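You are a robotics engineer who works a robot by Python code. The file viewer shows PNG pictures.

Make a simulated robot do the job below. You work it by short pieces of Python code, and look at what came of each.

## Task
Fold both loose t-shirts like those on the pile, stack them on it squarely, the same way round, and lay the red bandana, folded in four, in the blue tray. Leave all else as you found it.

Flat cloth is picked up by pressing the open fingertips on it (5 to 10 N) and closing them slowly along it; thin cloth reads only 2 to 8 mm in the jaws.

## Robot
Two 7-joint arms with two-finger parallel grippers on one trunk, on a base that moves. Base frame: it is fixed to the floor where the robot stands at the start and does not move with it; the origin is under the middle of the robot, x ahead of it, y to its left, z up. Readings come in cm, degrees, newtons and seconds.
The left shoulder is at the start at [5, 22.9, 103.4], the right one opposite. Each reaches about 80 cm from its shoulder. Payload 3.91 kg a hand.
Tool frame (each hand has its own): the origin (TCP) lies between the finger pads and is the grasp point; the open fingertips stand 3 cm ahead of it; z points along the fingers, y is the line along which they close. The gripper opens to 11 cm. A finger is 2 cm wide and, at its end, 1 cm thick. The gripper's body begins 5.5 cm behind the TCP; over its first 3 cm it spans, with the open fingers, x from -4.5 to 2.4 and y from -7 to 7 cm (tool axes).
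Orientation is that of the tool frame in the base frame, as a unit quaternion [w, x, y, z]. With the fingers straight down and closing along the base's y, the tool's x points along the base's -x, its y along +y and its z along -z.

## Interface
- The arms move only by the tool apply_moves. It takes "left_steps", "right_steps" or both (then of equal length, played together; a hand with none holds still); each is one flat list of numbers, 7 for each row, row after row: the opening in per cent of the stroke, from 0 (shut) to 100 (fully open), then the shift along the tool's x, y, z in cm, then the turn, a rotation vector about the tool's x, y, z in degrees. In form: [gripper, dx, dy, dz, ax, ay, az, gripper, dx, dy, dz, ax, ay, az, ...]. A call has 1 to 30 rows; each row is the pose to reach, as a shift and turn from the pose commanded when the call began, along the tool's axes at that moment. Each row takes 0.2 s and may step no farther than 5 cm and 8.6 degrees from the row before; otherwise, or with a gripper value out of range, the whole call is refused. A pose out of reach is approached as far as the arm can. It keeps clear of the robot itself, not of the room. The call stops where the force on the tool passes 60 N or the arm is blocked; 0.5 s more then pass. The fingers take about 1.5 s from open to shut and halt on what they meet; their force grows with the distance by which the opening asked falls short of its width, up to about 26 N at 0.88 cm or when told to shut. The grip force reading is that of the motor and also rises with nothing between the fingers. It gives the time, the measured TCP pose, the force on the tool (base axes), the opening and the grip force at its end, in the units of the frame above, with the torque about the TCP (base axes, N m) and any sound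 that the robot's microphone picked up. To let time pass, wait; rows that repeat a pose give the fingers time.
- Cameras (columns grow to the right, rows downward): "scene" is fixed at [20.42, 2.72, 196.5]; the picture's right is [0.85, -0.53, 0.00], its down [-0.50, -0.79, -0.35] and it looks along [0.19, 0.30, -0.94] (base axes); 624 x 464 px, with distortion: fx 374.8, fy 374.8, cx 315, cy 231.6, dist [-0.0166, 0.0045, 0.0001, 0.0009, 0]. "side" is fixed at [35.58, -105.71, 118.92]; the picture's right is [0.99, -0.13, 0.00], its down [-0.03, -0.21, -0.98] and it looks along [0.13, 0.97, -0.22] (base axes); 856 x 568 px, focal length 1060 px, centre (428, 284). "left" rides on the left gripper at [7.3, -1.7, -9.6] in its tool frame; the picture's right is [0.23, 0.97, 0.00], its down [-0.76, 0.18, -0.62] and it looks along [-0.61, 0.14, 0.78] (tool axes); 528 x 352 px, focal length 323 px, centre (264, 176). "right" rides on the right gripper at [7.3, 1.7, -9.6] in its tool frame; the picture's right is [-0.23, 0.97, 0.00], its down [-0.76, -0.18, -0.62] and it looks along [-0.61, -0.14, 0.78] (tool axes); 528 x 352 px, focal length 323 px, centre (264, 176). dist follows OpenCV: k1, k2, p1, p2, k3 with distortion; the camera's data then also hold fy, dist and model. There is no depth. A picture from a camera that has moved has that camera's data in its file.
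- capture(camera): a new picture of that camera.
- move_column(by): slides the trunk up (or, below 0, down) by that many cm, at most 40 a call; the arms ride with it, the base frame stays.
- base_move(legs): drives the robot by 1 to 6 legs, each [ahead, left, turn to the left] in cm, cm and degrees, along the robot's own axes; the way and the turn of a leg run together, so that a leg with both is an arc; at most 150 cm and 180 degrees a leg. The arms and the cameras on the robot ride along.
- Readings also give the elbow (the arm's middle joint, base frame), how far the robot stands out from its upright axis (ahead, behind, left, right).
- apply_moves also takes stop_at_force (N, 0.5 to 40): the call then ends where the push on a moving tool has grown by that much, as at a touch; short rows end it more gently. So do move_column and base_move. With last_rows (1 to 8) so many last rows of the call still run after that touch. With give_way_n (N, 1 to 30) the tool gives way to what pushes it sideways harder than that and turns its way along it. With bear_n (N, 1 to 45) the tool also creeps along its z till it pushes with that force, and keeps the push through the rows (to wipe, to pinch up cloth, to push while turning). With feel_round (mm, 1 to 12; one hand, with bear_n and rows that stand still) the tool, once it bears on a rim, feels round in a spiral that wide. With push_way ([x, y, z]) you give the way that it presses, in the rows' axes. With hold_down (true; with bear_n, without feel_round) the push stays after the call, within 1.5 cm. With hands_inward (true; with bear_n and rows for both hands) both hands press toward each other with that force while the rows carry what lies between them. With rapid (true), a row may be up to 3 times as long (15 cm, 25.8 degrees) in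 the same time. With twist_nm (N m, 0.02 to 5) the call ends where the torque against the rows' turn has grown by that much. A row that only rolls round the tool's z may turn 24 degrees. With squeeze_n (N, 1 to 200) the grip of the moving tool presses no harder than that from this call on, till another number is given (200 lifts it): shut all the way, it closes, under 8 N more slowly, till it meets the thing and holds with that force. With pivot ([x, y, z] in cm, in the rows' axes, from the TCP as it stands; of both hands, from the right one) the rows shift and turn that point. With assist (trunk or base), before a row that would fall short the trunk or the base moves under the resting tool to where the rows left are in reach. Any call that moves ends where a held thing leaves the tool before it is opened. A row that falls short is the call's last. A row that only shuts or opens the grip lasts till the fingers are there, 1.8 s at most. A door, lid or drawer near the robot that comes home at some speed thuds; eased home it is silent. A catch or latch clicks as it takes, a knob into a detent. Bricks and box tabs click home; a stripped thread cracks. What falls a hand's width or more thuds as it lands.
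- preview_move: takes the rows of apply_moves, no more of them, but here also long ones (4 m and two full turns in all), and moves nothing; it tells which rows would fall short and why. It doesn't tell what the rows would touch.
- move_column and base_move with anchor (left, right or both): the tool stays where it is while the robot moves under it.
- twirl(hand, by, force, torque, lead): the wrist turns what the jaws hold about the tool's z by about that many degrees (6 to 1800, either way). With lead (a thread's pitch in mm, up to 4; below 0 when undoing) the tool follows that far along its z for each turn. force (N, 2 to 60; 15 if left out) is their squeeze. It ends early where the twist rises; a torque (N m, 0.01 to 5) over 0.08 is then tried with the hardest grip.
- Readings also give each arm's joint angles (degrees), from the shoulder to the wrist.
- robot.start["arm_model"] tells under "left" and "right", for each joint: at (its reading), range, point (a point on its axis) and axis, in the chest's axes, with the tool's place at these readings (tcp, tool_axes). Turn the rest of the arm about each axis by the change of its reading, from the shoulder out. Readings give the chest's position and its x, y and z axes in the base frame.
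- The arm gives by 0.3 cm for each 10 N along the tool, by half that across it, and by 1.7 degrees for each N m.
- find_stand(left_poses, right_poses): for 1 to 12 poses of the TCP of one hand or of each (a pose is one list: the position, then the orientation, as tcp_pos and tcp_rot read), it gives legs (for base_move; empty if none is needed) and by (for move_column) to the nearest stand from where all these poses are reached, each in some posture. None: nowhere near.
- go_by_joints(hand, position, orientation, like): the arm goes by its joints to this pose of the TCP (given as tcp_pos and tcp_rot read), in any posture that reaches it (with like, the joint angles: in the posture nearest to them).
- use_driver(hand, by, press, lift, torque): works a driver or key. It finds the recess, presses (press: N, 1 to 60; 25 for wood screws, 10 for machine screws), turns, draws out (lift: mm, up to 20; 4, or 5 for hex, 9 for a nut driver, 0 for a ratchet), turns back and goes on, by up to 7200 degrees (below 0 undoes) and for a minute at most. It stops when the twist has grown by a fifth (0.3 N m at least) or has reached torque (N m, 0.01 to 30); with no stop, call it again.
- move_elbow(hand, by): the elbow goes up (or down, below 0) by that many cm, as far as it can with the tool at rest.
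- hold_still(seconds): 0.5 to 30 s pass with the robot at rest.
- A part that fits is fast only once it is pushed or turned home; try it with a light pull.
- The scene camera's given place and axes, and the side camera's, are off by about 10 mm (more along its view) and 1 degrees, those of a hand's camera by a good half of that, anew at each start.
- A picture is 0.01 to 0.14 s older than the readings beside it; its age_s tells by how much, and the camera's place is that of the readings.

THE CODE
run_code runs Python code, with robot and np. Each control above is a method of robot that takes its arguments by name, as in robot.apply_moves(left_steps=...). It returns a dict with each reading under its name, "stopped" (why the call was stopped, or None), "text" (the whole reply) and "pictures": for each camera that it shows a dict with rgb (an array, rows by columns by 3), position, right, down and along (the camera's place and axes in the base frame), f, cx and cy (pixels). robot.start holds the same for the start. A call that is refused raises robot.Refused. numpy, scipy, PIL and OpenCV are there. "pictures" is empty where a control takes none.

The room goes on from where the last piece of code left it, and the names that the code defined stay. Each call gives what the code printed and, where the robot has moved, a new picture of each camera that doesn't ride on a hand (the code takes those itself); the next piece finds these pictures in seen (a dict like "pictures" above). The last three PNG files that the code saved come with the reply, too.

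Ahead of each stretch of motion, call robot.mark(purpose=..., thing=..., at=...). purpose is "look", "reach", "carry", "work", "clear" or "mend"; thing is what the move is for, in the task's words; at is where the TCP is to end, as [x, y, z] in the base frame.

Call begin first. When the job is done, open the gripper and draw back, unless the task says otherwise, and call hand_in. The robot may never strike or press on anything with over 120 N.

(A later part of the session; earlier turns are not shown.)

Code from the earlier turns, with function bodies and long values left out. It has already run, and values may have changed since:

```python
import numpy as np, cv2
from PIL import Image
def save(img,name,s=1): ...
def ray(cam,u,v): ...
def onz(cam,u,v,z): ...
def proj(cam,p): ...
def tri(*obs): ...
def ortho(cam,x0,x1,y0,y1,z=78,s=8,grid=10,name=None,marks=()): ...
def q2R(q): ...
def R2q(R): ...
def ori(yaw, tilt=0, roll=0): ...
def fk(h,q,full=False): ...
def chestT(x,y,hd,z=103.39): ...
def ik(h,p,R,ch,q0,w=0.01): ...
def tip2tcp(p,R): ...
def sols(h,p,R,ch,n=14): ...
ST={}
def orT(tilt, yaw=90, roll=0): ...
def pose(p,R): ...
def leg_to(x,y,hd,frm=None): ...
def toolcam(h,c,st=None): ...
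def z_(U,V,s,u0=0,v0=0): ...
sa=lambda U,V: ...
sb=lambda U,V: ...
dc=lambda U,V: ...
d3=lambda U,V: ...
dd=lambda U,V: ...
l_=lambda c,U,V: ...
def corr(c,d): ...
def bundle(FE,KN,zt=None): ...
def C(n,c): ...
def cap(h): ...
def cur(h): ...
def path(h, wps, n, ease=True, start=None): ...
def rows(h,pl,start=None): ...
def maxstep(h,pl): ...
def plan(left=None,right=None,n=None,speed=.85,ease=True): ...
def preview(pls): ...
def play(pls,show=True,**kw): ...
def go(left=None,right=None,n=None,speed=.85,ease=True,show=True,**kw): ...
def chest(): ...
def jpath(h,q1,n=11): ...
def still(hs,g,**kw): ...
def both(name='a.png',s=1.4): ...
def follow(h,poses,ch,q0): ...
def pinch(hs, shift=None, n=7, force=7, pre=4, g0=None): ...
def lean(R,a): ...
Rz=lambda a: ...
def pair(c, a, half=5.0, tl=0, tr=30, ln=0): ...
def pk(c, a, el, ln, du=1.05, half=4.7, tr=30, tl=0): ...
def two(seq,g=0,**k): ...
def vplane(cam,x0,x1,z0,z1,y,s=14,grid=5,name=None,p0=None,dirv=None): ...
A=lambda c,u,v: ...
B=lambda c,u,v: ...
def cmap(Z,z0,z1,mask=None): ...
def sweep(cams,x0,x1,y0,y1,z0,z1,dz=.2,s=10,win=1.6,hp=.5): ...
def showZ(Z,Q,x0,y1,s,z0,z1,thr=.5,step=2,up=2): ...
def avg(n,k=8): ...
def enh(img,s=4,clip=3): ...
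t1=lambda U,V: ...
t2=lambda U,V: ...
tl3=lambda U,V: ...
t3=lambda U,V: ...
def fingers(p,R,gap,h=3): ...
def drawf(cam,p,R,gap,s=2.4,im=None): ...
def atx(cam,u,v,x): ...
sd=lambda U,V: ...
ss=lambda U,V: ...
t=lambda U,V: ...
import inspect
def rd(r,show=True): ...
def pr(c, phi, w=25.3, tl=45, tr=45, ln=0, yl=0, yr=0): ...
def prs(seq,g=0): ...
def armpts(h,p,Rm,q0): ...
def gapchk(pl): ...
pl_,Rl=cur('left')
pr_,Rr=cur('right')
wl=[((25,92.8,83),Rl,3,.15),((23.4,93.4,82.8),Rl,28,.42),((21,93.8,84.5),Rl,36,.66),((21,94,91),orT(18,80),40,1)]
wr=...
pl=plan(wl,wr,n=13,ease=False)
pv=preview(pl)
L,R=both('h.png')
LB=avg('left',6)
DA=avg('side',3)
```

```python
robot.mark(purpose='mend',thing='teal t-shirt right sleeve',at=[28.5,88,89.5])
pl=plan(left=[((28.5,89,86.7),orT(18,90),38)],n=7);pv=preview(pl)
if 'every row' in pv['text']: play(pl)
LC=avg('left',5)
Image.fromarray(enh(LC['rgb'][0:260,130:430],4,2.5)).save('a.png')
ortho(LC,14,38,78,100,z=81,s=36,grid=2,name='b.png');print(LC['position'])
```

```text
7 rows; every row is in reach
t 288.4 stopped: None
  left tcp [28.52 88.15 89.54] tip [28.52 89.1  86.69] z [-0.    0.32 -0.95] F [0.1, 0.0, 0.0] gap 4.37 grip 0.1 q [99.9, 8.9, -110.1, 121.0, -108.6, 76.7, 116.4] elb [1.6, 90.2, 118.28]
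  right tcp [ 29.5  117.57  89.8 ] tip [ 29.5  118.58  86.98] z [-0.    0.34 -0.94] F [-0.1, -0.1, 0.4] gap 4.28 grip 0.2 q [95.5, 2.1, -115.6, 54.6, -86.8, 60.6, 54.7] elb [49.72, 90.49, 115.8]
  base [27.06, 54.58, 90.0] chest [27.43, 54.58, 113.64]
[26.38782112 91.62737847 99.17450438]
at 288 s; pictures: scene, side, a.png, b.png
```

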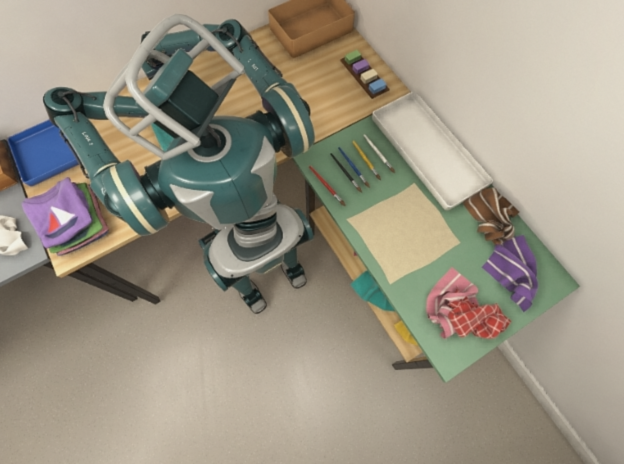

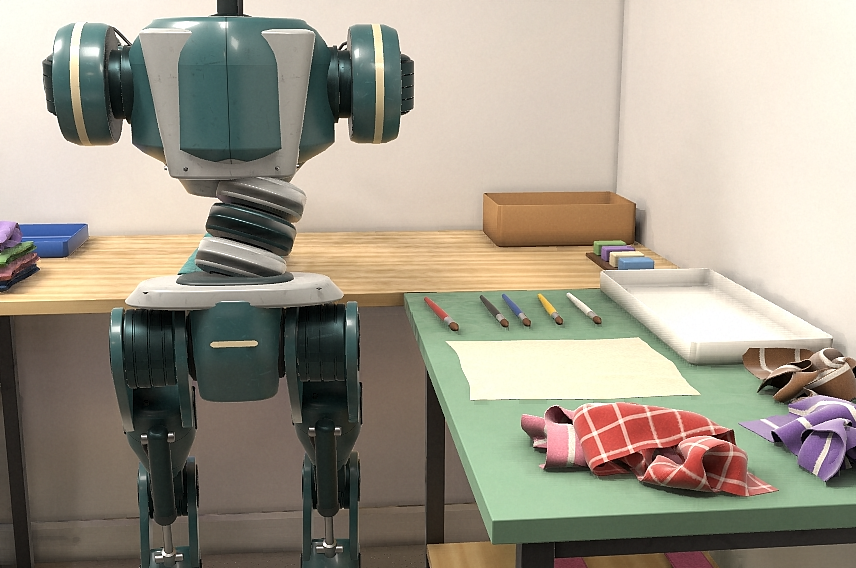

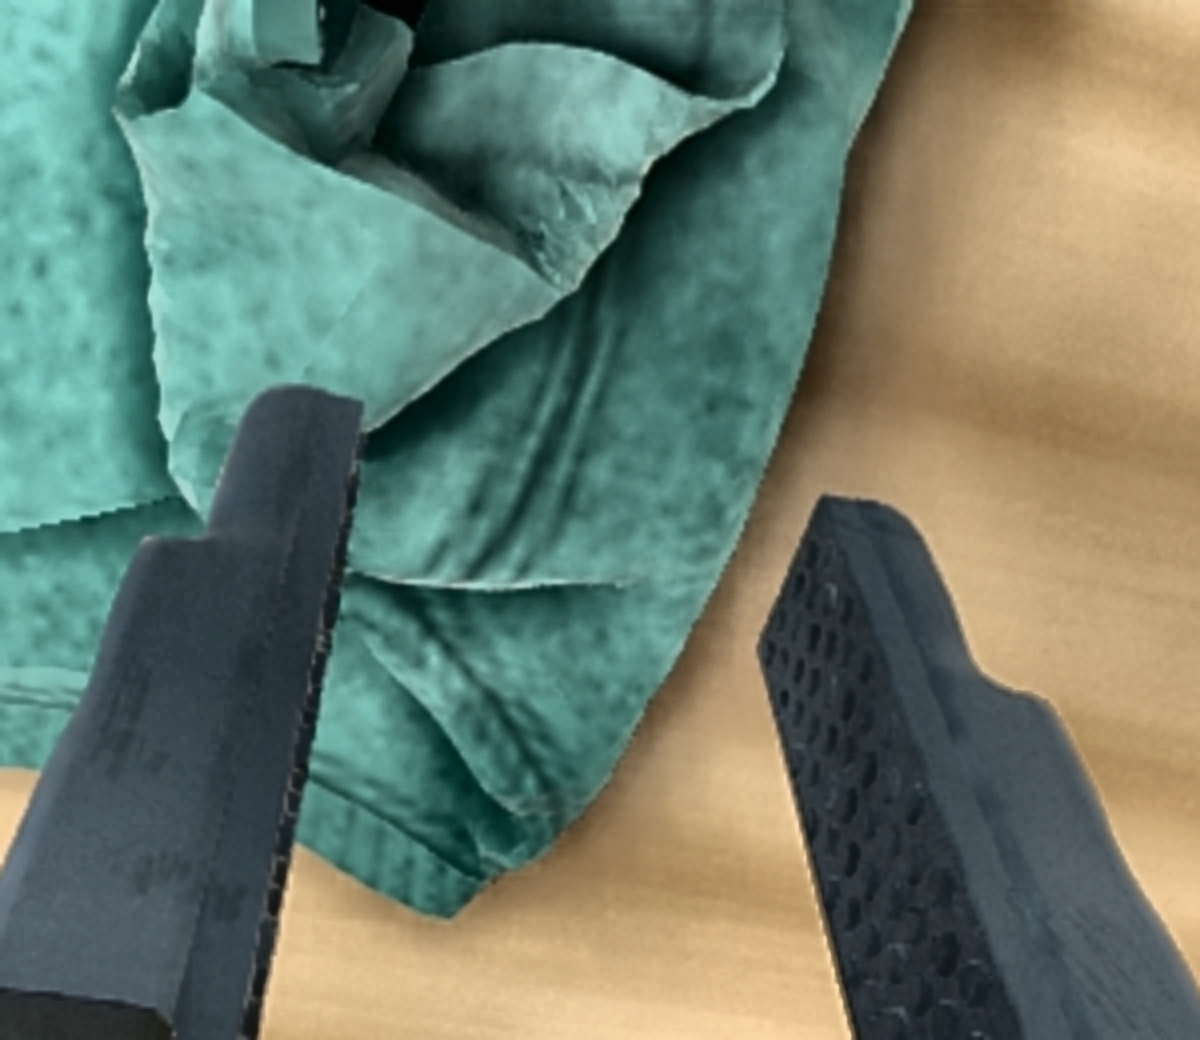

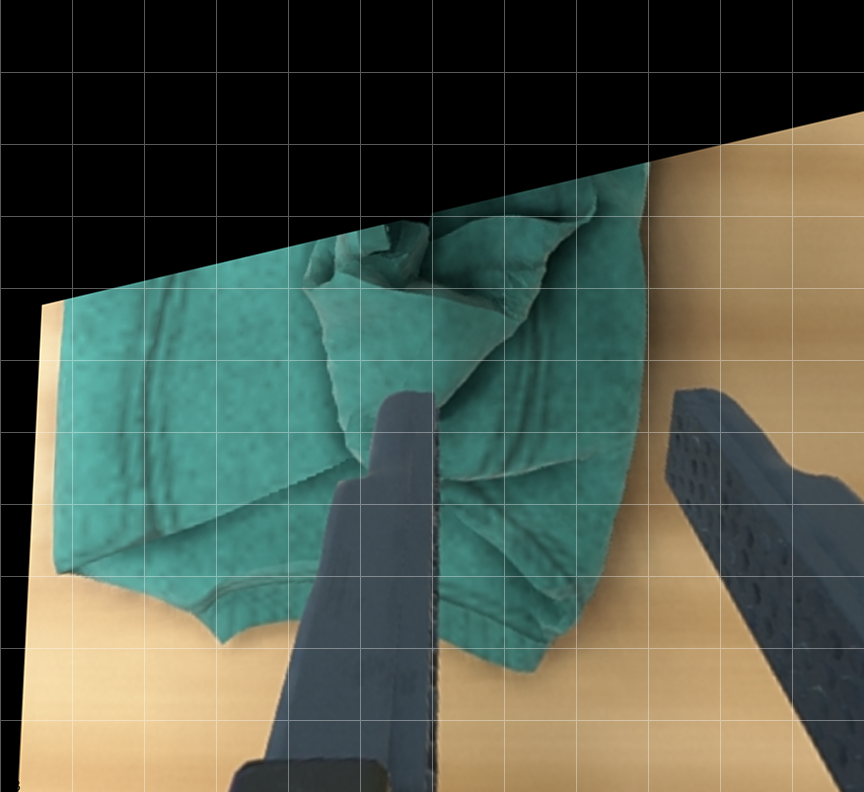

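```python
def T2v(a,b): return tri((LB,*z_(*a,4.5,240,10)),(LC,*z_(*b,4,130,0)))
for nm,a,b in [('crease',(160,490),(115,110)),('ridge',(258,520),(195,90)),('lowcorner',(645,440),(752,104)),('cufftop',(495,402),(535,44)),('upcorner',(545,540),(572,290)),('neck',(362,735),(372,428))]:
    print(nm,T2v(a,b))
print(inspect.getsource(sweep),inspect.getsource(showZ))
```

```text
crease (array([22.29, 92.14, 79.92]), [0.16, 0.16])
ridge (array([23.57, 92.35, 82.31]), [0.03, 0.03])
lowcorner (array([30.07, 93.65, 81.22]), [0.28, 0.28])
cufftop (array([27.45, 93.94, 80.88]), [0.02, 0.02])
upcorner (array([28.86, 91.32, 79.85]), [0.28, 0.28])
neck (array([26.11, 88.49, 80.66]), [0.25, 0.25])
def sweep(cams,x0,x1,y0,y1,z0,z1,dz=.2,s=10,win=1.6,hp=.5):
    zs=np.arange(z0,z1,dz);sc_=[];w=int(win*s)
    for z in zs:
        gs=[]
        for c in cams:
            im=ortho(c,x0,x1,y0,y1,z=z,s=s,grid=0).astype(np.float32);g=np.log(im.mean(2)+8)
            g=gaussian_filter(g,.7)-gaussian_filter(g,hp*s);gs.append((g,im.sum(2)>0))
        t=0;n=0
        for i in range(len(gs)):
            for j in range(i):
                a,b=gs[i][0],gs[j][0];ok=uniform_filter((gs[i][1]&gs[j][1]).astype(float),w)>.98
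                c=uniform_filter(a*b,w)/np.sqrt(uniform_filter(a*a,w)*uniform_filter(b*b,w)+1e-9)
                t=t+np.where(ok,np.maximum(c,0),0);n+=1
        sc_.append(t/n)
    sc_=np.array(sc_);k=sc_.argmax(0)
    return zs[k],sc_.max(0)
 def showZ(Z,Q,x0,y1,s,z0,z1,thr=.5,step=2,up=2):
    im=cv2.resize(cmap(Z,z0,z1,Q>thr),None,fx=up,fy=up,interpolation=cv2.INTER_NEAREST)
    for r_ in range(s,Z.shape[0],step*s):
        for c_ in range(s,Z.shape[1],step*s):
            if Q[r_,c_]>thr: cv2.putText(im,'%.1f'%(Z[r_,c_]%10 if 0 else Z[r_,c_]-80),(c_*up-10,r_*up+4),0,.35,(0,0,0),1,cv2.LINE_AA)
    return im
at 288 s; pictures: none, as the robot has not moved
```

```python
Rg=orT(12,45);cdir=np.array([np.cos(np.radians(135)),np.sin(np.radians(135)),0])
c0=np.array([27.9,89.9,80.1])
robot.mark(purpose='mend',thing='teal t-shirt right sleeve',at=list(map(float,c0-3*Rg[:,2])))
pl=plan(left=[(c0+[.1,-.3,3],orT(13,52),33,.6),(c0,Rg,32,1)],n=9);pv=preview(pl)
if 'every row' in pv['text']:
    play(pl)
    LD=cap('left')
    r=go(left=[(c0+1.2*cdir,Rg,0)],n=7,ease=False);still(['left'],[0])
L=cap('left');save(np.hstack([LD['rgb'],L['rgb']]),'h.png',1.4)
```

```text
9 rows; every row is in reach
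Traceback (most recent call last):
  File "code105", line 6, in <module>
    play(pl)
    ~~~~^^^^
  File "code11", line 53, in play
    r=robot.apply_moves(**{h+'_steps':rows(h,pl[i:i+m]) for h,pl in pls.items()},**kw)
Refused: row 3 steps farther than a row can; nothing moved
at 288 s; pictures: scene, side
```

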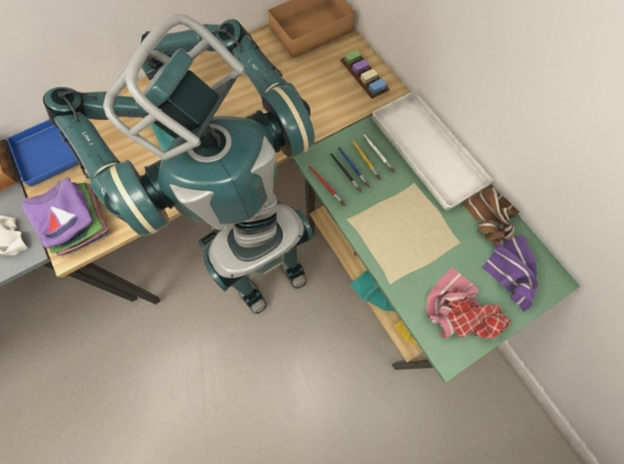

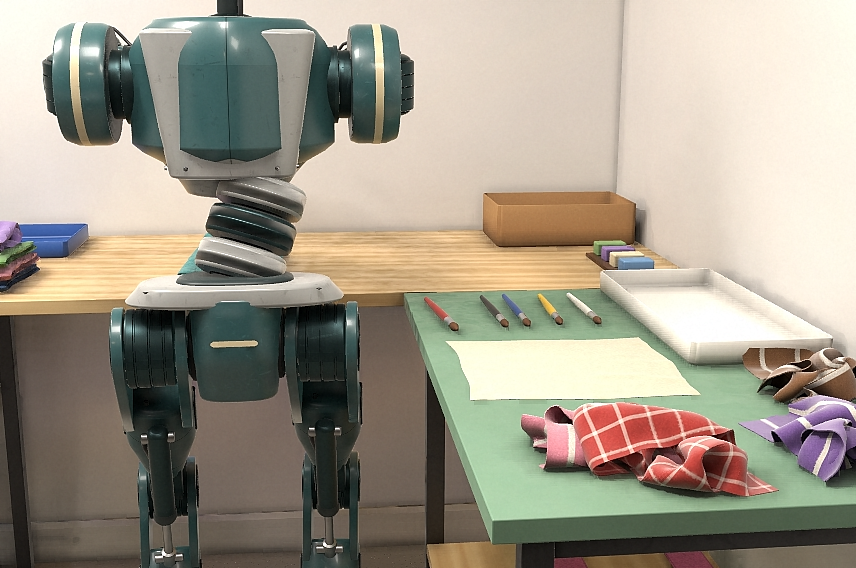

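```python
c0=np.array([27.05,90.35,80.1])
robot.mark(purpose='mend',thing='teal t-shirt right sleeve',at=list(map(float,c0-3*Rg[:,2])))
pl=plan(left=[(c0+[.1,-.3,3],orT(13,52),33,.65),(c0,Rg,32,1)]);pv=preview(pl)
if 'every row' in pv['text']:
    play(pl)
    LD=cap('left')
    r=go(left=[(c0+1.2*cdir,Rg,0)],n=7,ease=False)
L=cap('left');save(np.hstack([LD['rgb'],L['rgb']]),'h.png',1.4)
```

```text
11 rows; every row is in reach
t 291.1 stopped: None
  left tcp [26.55 89.87 82.99] tip [27.   90.3  80.06] z [ 0.15  0.14 -0.98] F [0.4, 0.3, 0.1] gap 3.45 grip 0.0 q [94.9, 17.1, -119.2, 116.0, -109.8, 56.5, 60.0] elb [-2.89, 89.7, 115.4]
  right tcp [ 29.5  117.57  89.79] tip [ 29.5  118.58  86.97] z [-0.    0.34 -0.94] F [-0.1, -0.2, 0.2] gap 4.28 grip 0.1 q [95.4, 2.1, -115.7, 54.5, -86.9, 60.5, 54.7] elb [49.72, 90.49, 115.8]
  base [27.06, 54.58, 90.0] chest [27.43, 54.53, 113.8]
t 292.7 stopped: None
  left tcp [25.72 90.76 83.08] tip [26.15 91.2  80.14] z [ 0.14  0.15 -0.98] F [0.3, 0.5, 0.2] gap 0.23 grip 25.8 q [95.2, 18.6, -119.3, 115.4, -109.1, 56.4, 58.8] elb [-3.6, 89.5, 115.5]
  right tcp [ 29.5  117.57  89.79] tip [ 29.5  118.58  86.97] z [-0.    0.34 -0.94] F [0.0, 0.0, 0.2] gap 4.28 grip 0.2 q [95.4, 2.1, -115.6, 54.5, -86.9, 60.5, 54.7] elb [49.72, 90.49, 115.8]
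  base [27.06, 54.58, 90.0] chest [27.42, 54.53, 113.8]
at 293 s; pictures: scene, side, h.png
```

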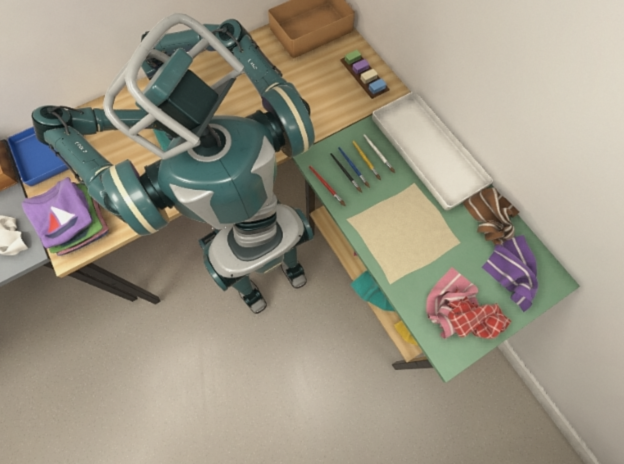

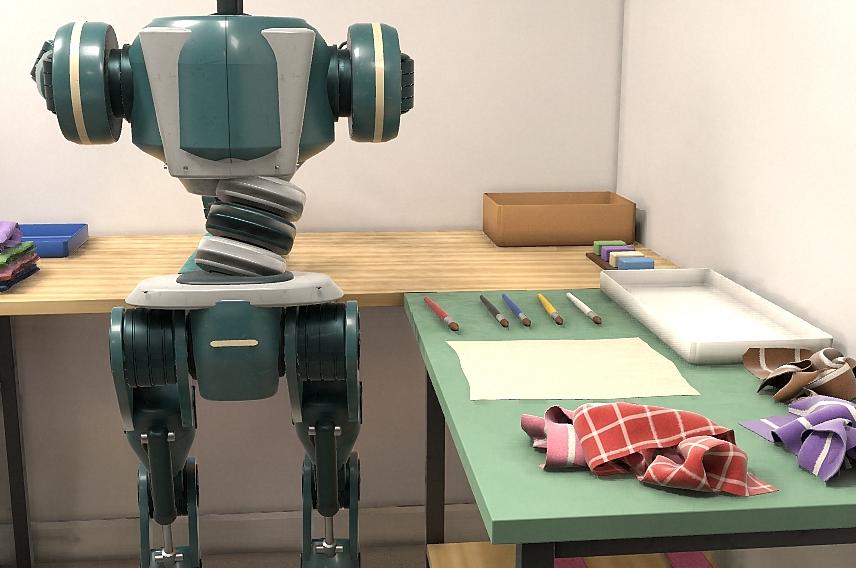

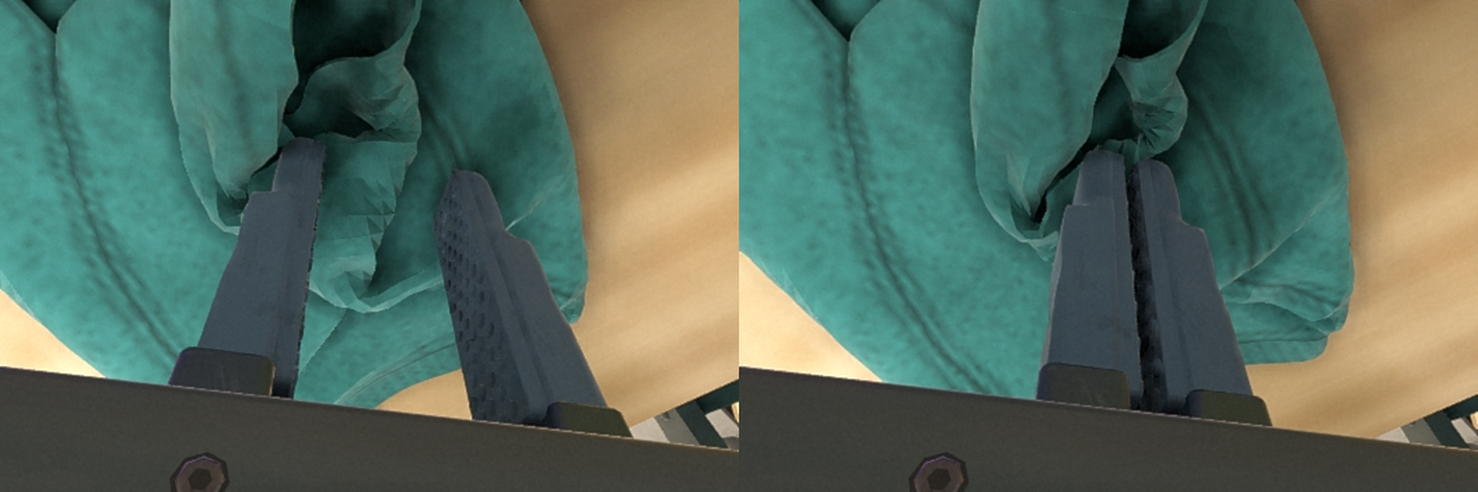

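```python
def gapchk(pl):
    ch=chest();globals()['ch']=ch
    ql,qr=ST['left_joint angles'],ST['right_joint angles'];o=[]
    n=len(next(iter(pl.values())))
    PL=pl.get('left') or [(*cur('left'),0)]*n;PR=pl.get('right') or [(*cur('right'),0)]*n
    for (p,Rm,_),(p2,Rm2,_2) in zip(PL,PR):
        ql,A=armpts('left',p,Rm,ql);qr,B=armpts('right',p2,Rm2,qr);o.append(np.linalg.norm(A[:,None]-B[None],axis=2).min())
    print('arm gap',np.round(o,0));return min(o)
def safe(pl,g=12):
    pv=preview(pl);m=gapchk(pl)
    return 'every row' in pv['text'] and m>=g
pl=plan(left=[((27.5,90.5,84.5),orT(18,48),0,.4),((35,89,87.5),orT(28,55),0,1)],n=9)
robot.mark(purpose='mend',thing='teal t-shirt right sleeve',at=[34.2,87.8,90.2])
if safe(pl): play(pl)
L=avg('left',3);D=avg('side',2)
Image.fromarray(np.hstack([enh(L['rgb'],2,2),cv2.resize(D['rgb'][170:290,240:340],(587,704),interpolation=cv2.INTER_CUBIC)])).save('h.png')
```

```text
9 rows; every row is in reach
arm gap [20. 19. 18. 18. 17. 17. 16. 16. 15.]
t 294.9 stopped: None
  left tcp [34.26 87.79 90.07] tip [35.07 88.95 87.42] z [ 0.27  0.39 -0.88] F [0.3, 0.3, -0.6] gap 0.23 grip 26.1 q [97.7, 6.8, -109.9, 122.2, -123.7, 67.7, 90.8] elb [2.81, 90.4, 117.3]
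  right tcp [ 29.51 117.57  89.8 ] tip [ 29.51 118.58  86.98] z [-0.    0.34 -0.94] F [0.0, -0.2, 0.3] gap 4.28 grip 0.0 q [95.4, 2.0, -115.7, 54.5, -86.9, 60.5, 54.7] elb [49.7, 90.49, 115.9]
  base [27.06, 54.58, 90.0] chest [27.45, 54.53, 113.82]
at 295 s; pictures: scene, side, h.png
```

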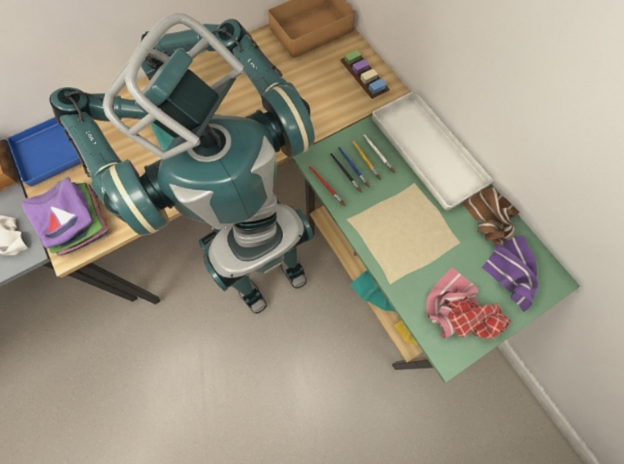

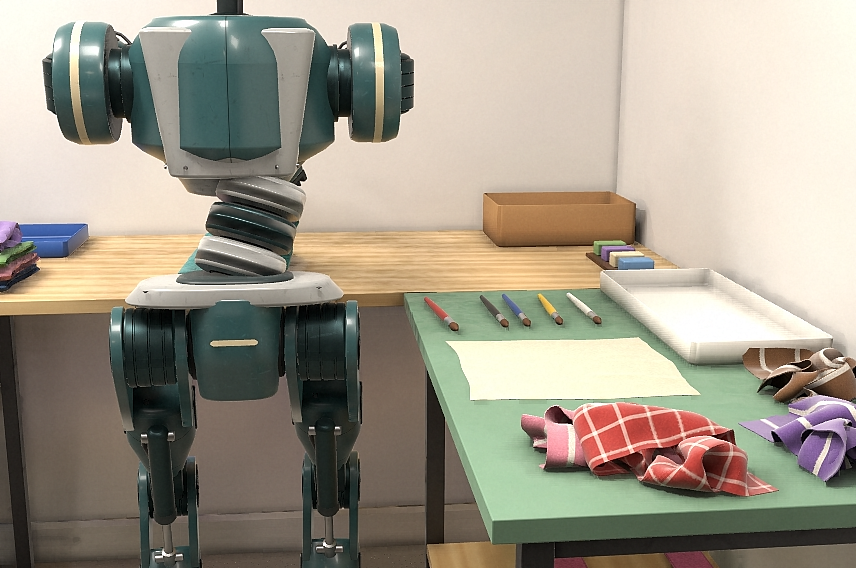

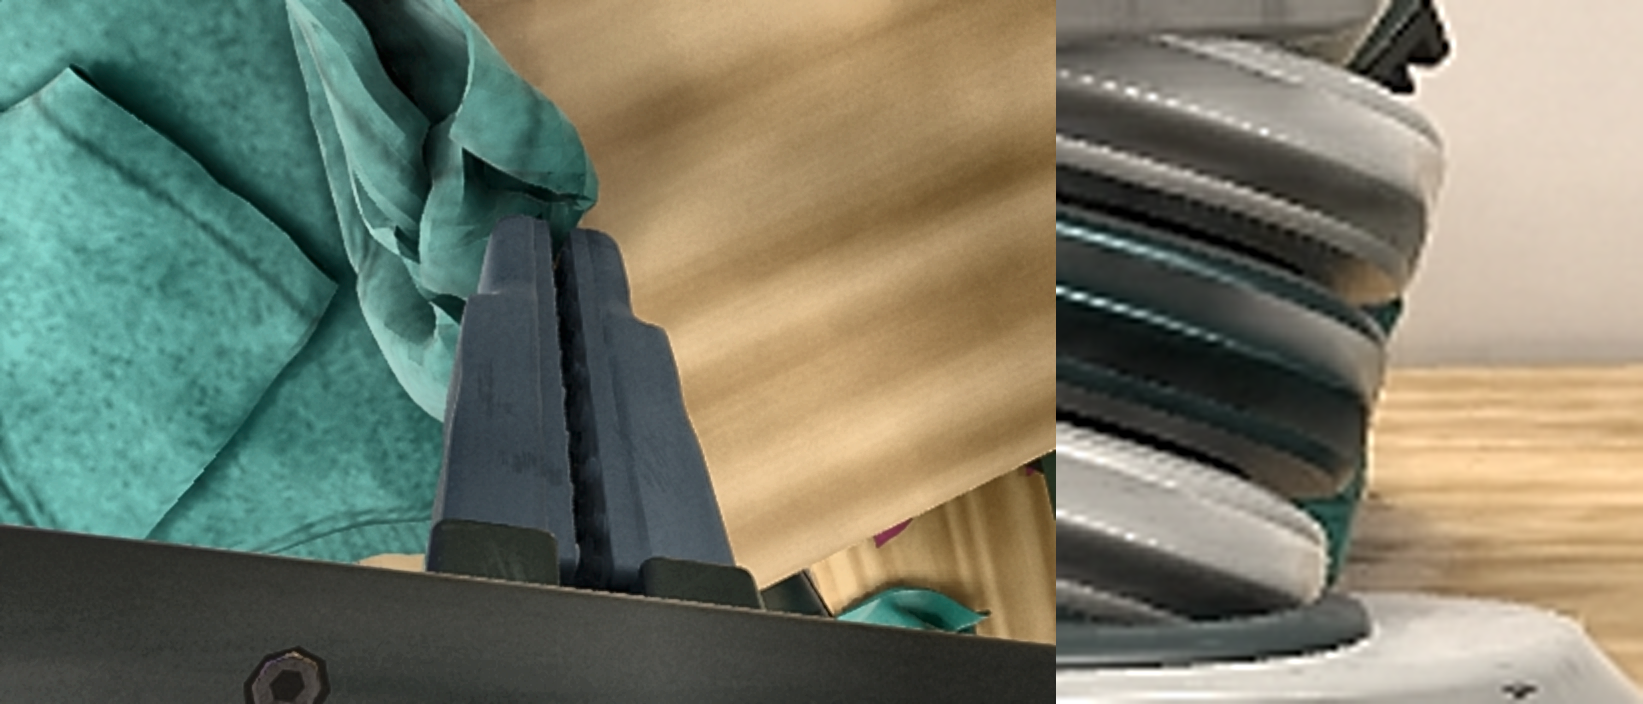

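```python
pl=plan(left=[((42.5,88,84),orT(28,55),0,1)],n=7)
robot.mark(purpose='mend',thing='teal t-shirt right sleeve',at=[41.7,86.8,86.7])
if safe(pl): play(pl)
L=avg('left',3);D=avg('side',3)
Image.fromarray(np.hstack([enh(L['rgb'],2,2),cv2.resize(D['rgb'][200:290,270:350],(626,704),interpolation=cv2.INTER_CUBIC)])).save('h.png')
```

```text
7 rows; every row is in reach
arm gap [16. 16. 16. 16. 16. 17. 17.]
t 296.9 stopped: None
  left tcp [41.61 86.85 86.72] tip [42.43 88.   84.07] z [ 0.27  0.38 -0.88] F [-0.1, 0.4, -0.3] gap 0.23 grip 26.2 q [91.8, -7.2, -110.8, 108.2, -125.3, 67.6, 92.2] elb [10.42, 90.1, 114.19]
  right tcp [ 29.5  117.57  89.79] tip [ 29.5  118.58  86.97] z [-0.    0.34 -0.94] F [0.1, 0.1, 0.1] gap 4.28 grip 0.0 q [95.3, 2.0, -115.7, 54.5, -86.9, 60.4, 54.7] elb [49.7, 90.49, 115.9]
  base [27.06, 54.58, 90.0] chest [27.42, 54.54, 113.9]
at 297 s; pictures: scene, side, h.png
```

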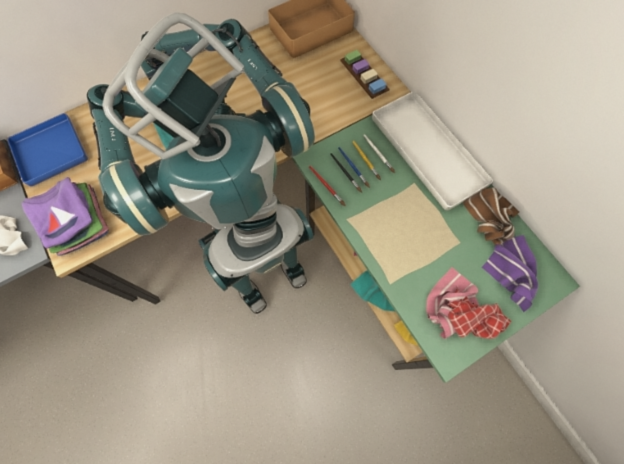

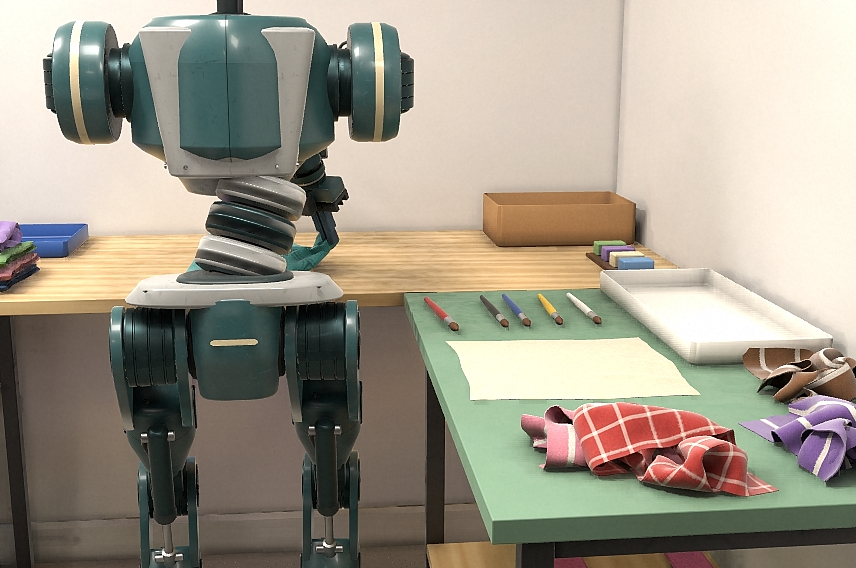

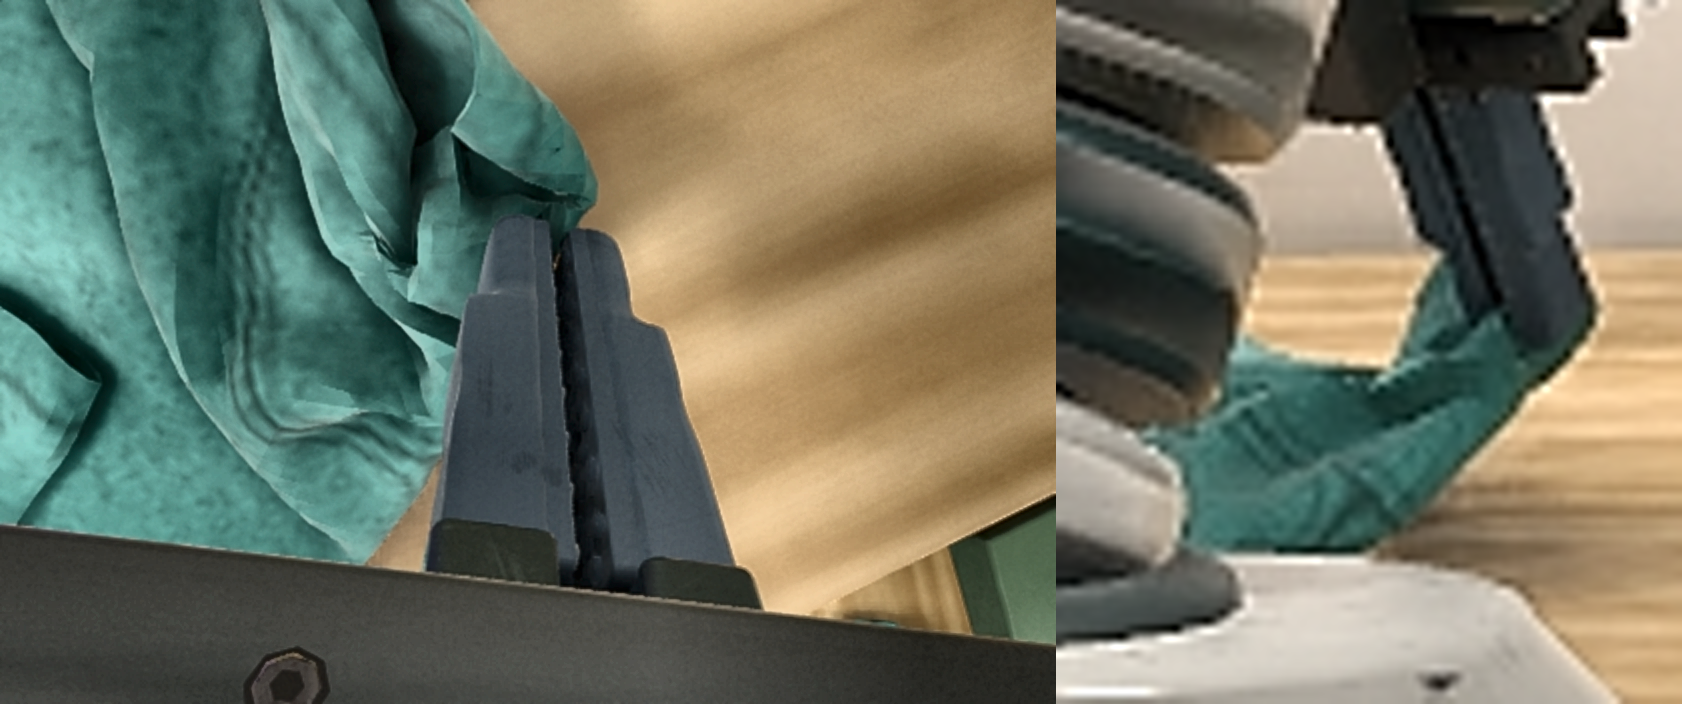

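```python
print('left cuff corner',onz(L,*z_(100,383,2),79.2))
Rr_=avg('right',2)
Image.fromarray(np.hstack([ortho(L,22,50,78,104,z=79.2,s=26,grid=2),ortho(Rr_,12,40,102,128,z=78.8,s=26,grid=2)])).save('a.png')
save(np.vstack([DA['rgb'][235:285,160:340],D['rgb'][235:285,160:340]]),'b.png',6)
```

```text
left cuff corner [30.96594715 89.50031464 79.2       ]
at 297 s; pictures: a.png, b.png
```

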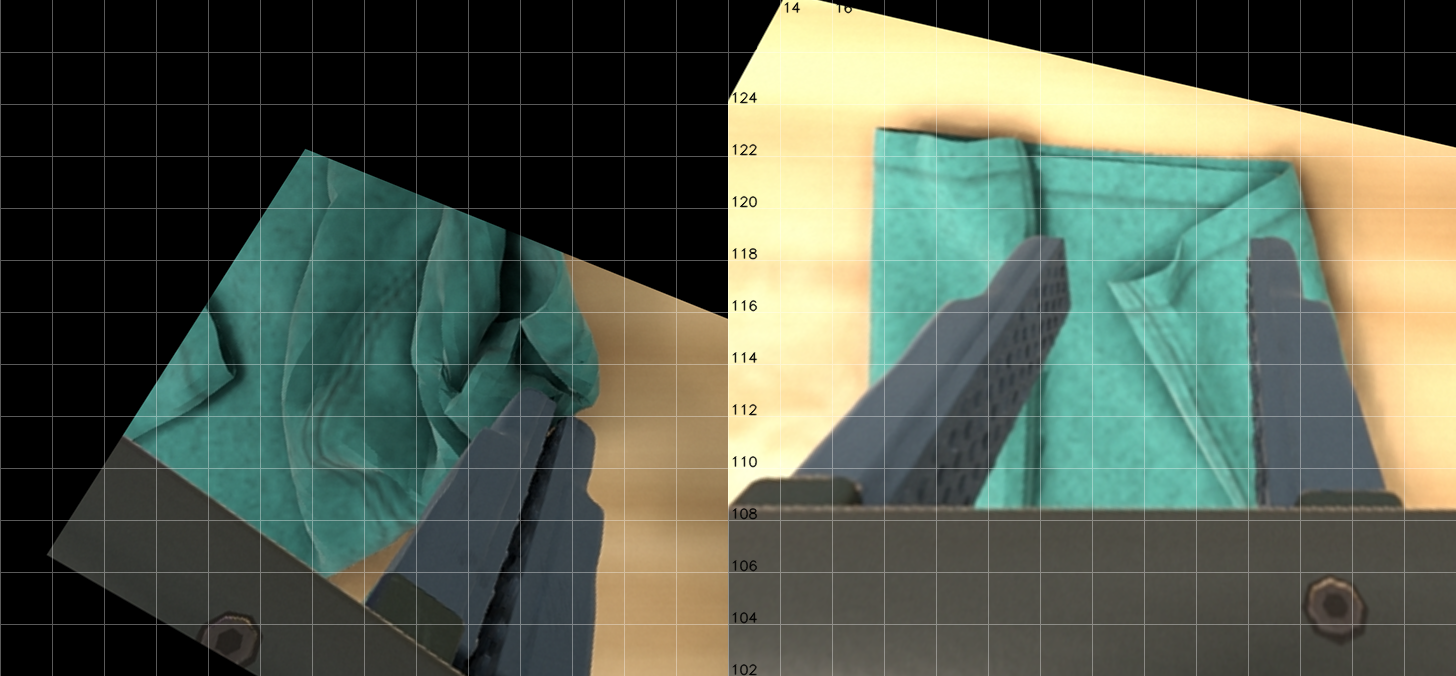

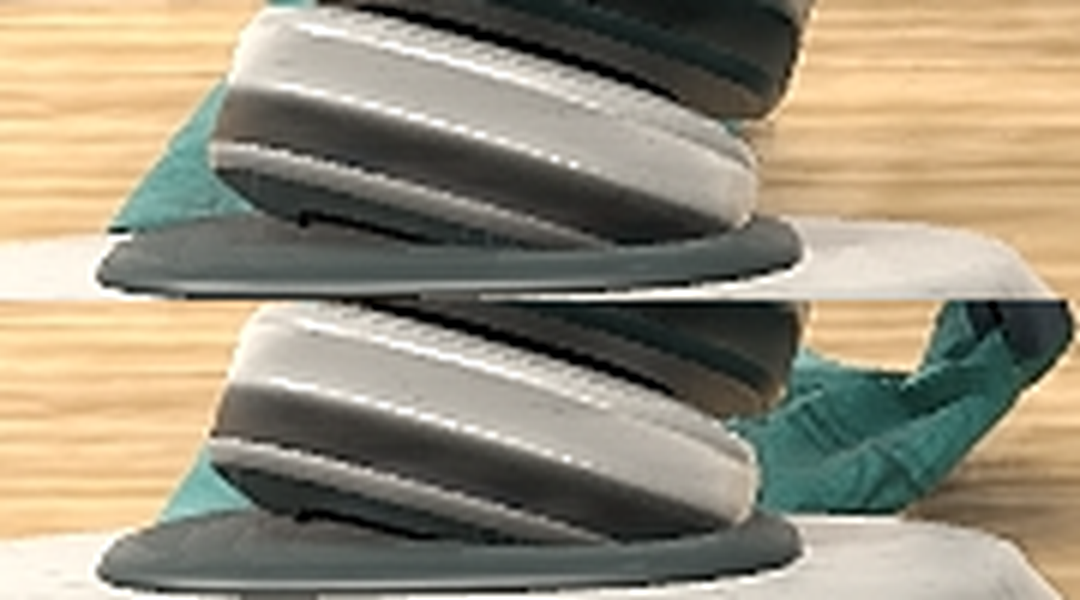

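```python
Rg=orT(20,118);nd=np.array([np.cos(np.radians(28)),np.sin(np.radians(28)),0])
c0=np.array([28.5,115.4,79.6])
robot.mark(purpose='mend',thing='teal t-shirt right hem corner',at=list(map(float,c0-3*Rg[:,2])))
pl=plan(right=[(c0+[.2,.3,2.5],orT(20,113),33,.7),(c0,Rg,32,1)],n=9)
if safe(pl):
    play(pl,show=False);RD=cap('right')
    r=pinch(['right'],{'right':1.72*nd},force=4)
R=cap('right');save(np.hstack([RD['rgb'],R['rgb']]),'h.png',1.4)
```

```text
9 rows; every row is in reach
arm gap [17. 17. 16. 16. 15. 14. 14. 13. 13.]
t 302.4 stopped: None
  left tcp [41.59 86.81 86.72] tip [42.41 87.96 84.08] z [ 0.27  0.38 -0.88] F [-0.1, 0.4, -0.3] gap 0.23 grip 25.4 q [91.8, -7.2, -110.8, 108.2, -125.3, 67.5, 92.3] elb [10.39, 90.1, 114.1]
  right tcp [ 30.26 115.57  81.8 ] tip [ 29.76 116.49  78.99] z [-0.17  0.31 -0.94] F [-1.3, -1.2, 4.0] gap 0.32 grip 25.9 q [86.6, 8.4, -114.9, 59.4, -89.1, 47.8, 26.8] elb [53.21, 90.31, 111.19]
  base [27.06, 54.58, 90.0] chest [27.41, 54.51, 113.9]
at 302 s; pictures: scene, side, h.png
```

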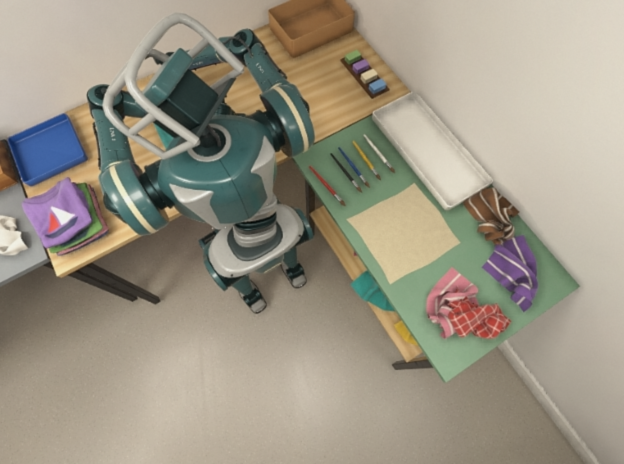

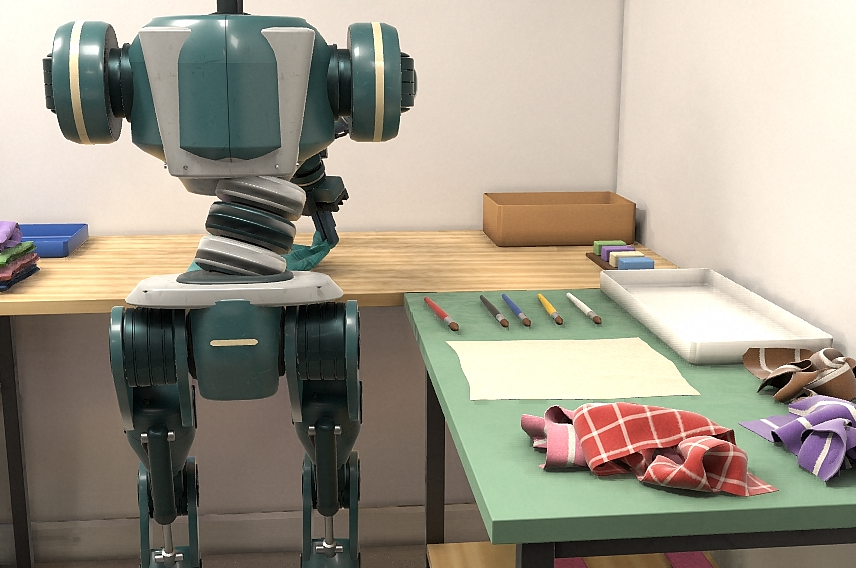

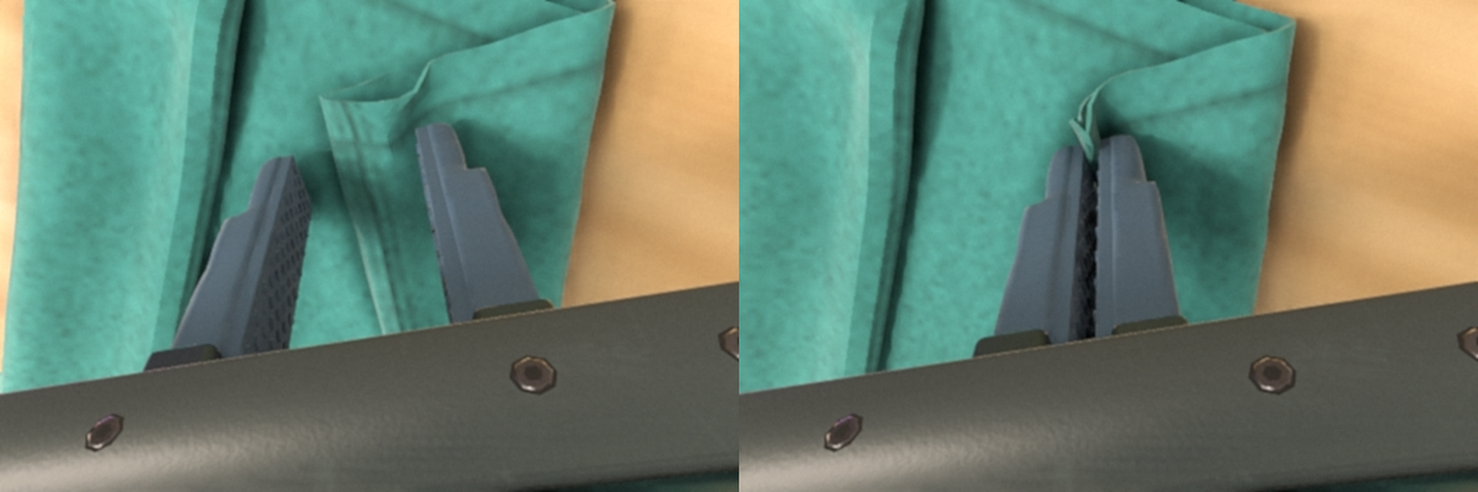

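```python
wl=[((38.5,88,87),orT(28,62),0,.28),((32,88.4,87.6),lean(orT(26,78),-5),0,.58),((26,88.8,82.6),lean(orT(20,92),-16),0,1)]
wr=[((30.4,117,81.3),orT(20,110),0,.28),((31.3,118.6,82),orT(20,98),0,.58),((31.3,119.6,80.4),orT(20,89),0,1)]
pl=plan(wl,wr,n=14)
robot.mark(purpose='work',thing='teal t-shirt right side',at=[25.2,87.8,85.3])
if safe(pl): play(pl)
L,R=both('h.png')
Image.fromarray(np.hstack([ortho(L,12,40,76,102,z=79.5,s=26,grid=2),ortho(R,12,40,102,128,z=78.8,s=26,grid=2)])).save('a.png')
```

```text
14 rows; every row is in reach
arm gap [13. 13. 13. 13. 14. 15. 16. 17. 18. 19. 20. 21. 22. 22.]
t 305.6 stopped: None
  left tcp [25.34 87.82 85.39] tip [26.08 88.83 82.67] z [ 0.25  0.34 -0.91] F [0.4, 0.2, 0.0] gap 0.23 grip 25.9 q [87.1, 25.9, -112.3, 130.3, -133.0, 67.8, 120.7] elb [-7.28, 88.19, 111.5]
  right tcp [ 31.28 118.58  83.04] tip [ 31.32 119.59  80.22] z [ 0.01  0.34 -0.94] F [-0.3, -0.5, 0.2] gap 0.3 grip 26.2 q [87.3, 0.8, -117.0, 47.2, -90.1, 55.8, 52.8] elb [49.1, 90.41, 111.31]
  base [27.06, 54.58, 90.0] chest [27.41, 54.55, 113.71]
at 306 s; pictures: scene, side, h.png, a.png
```

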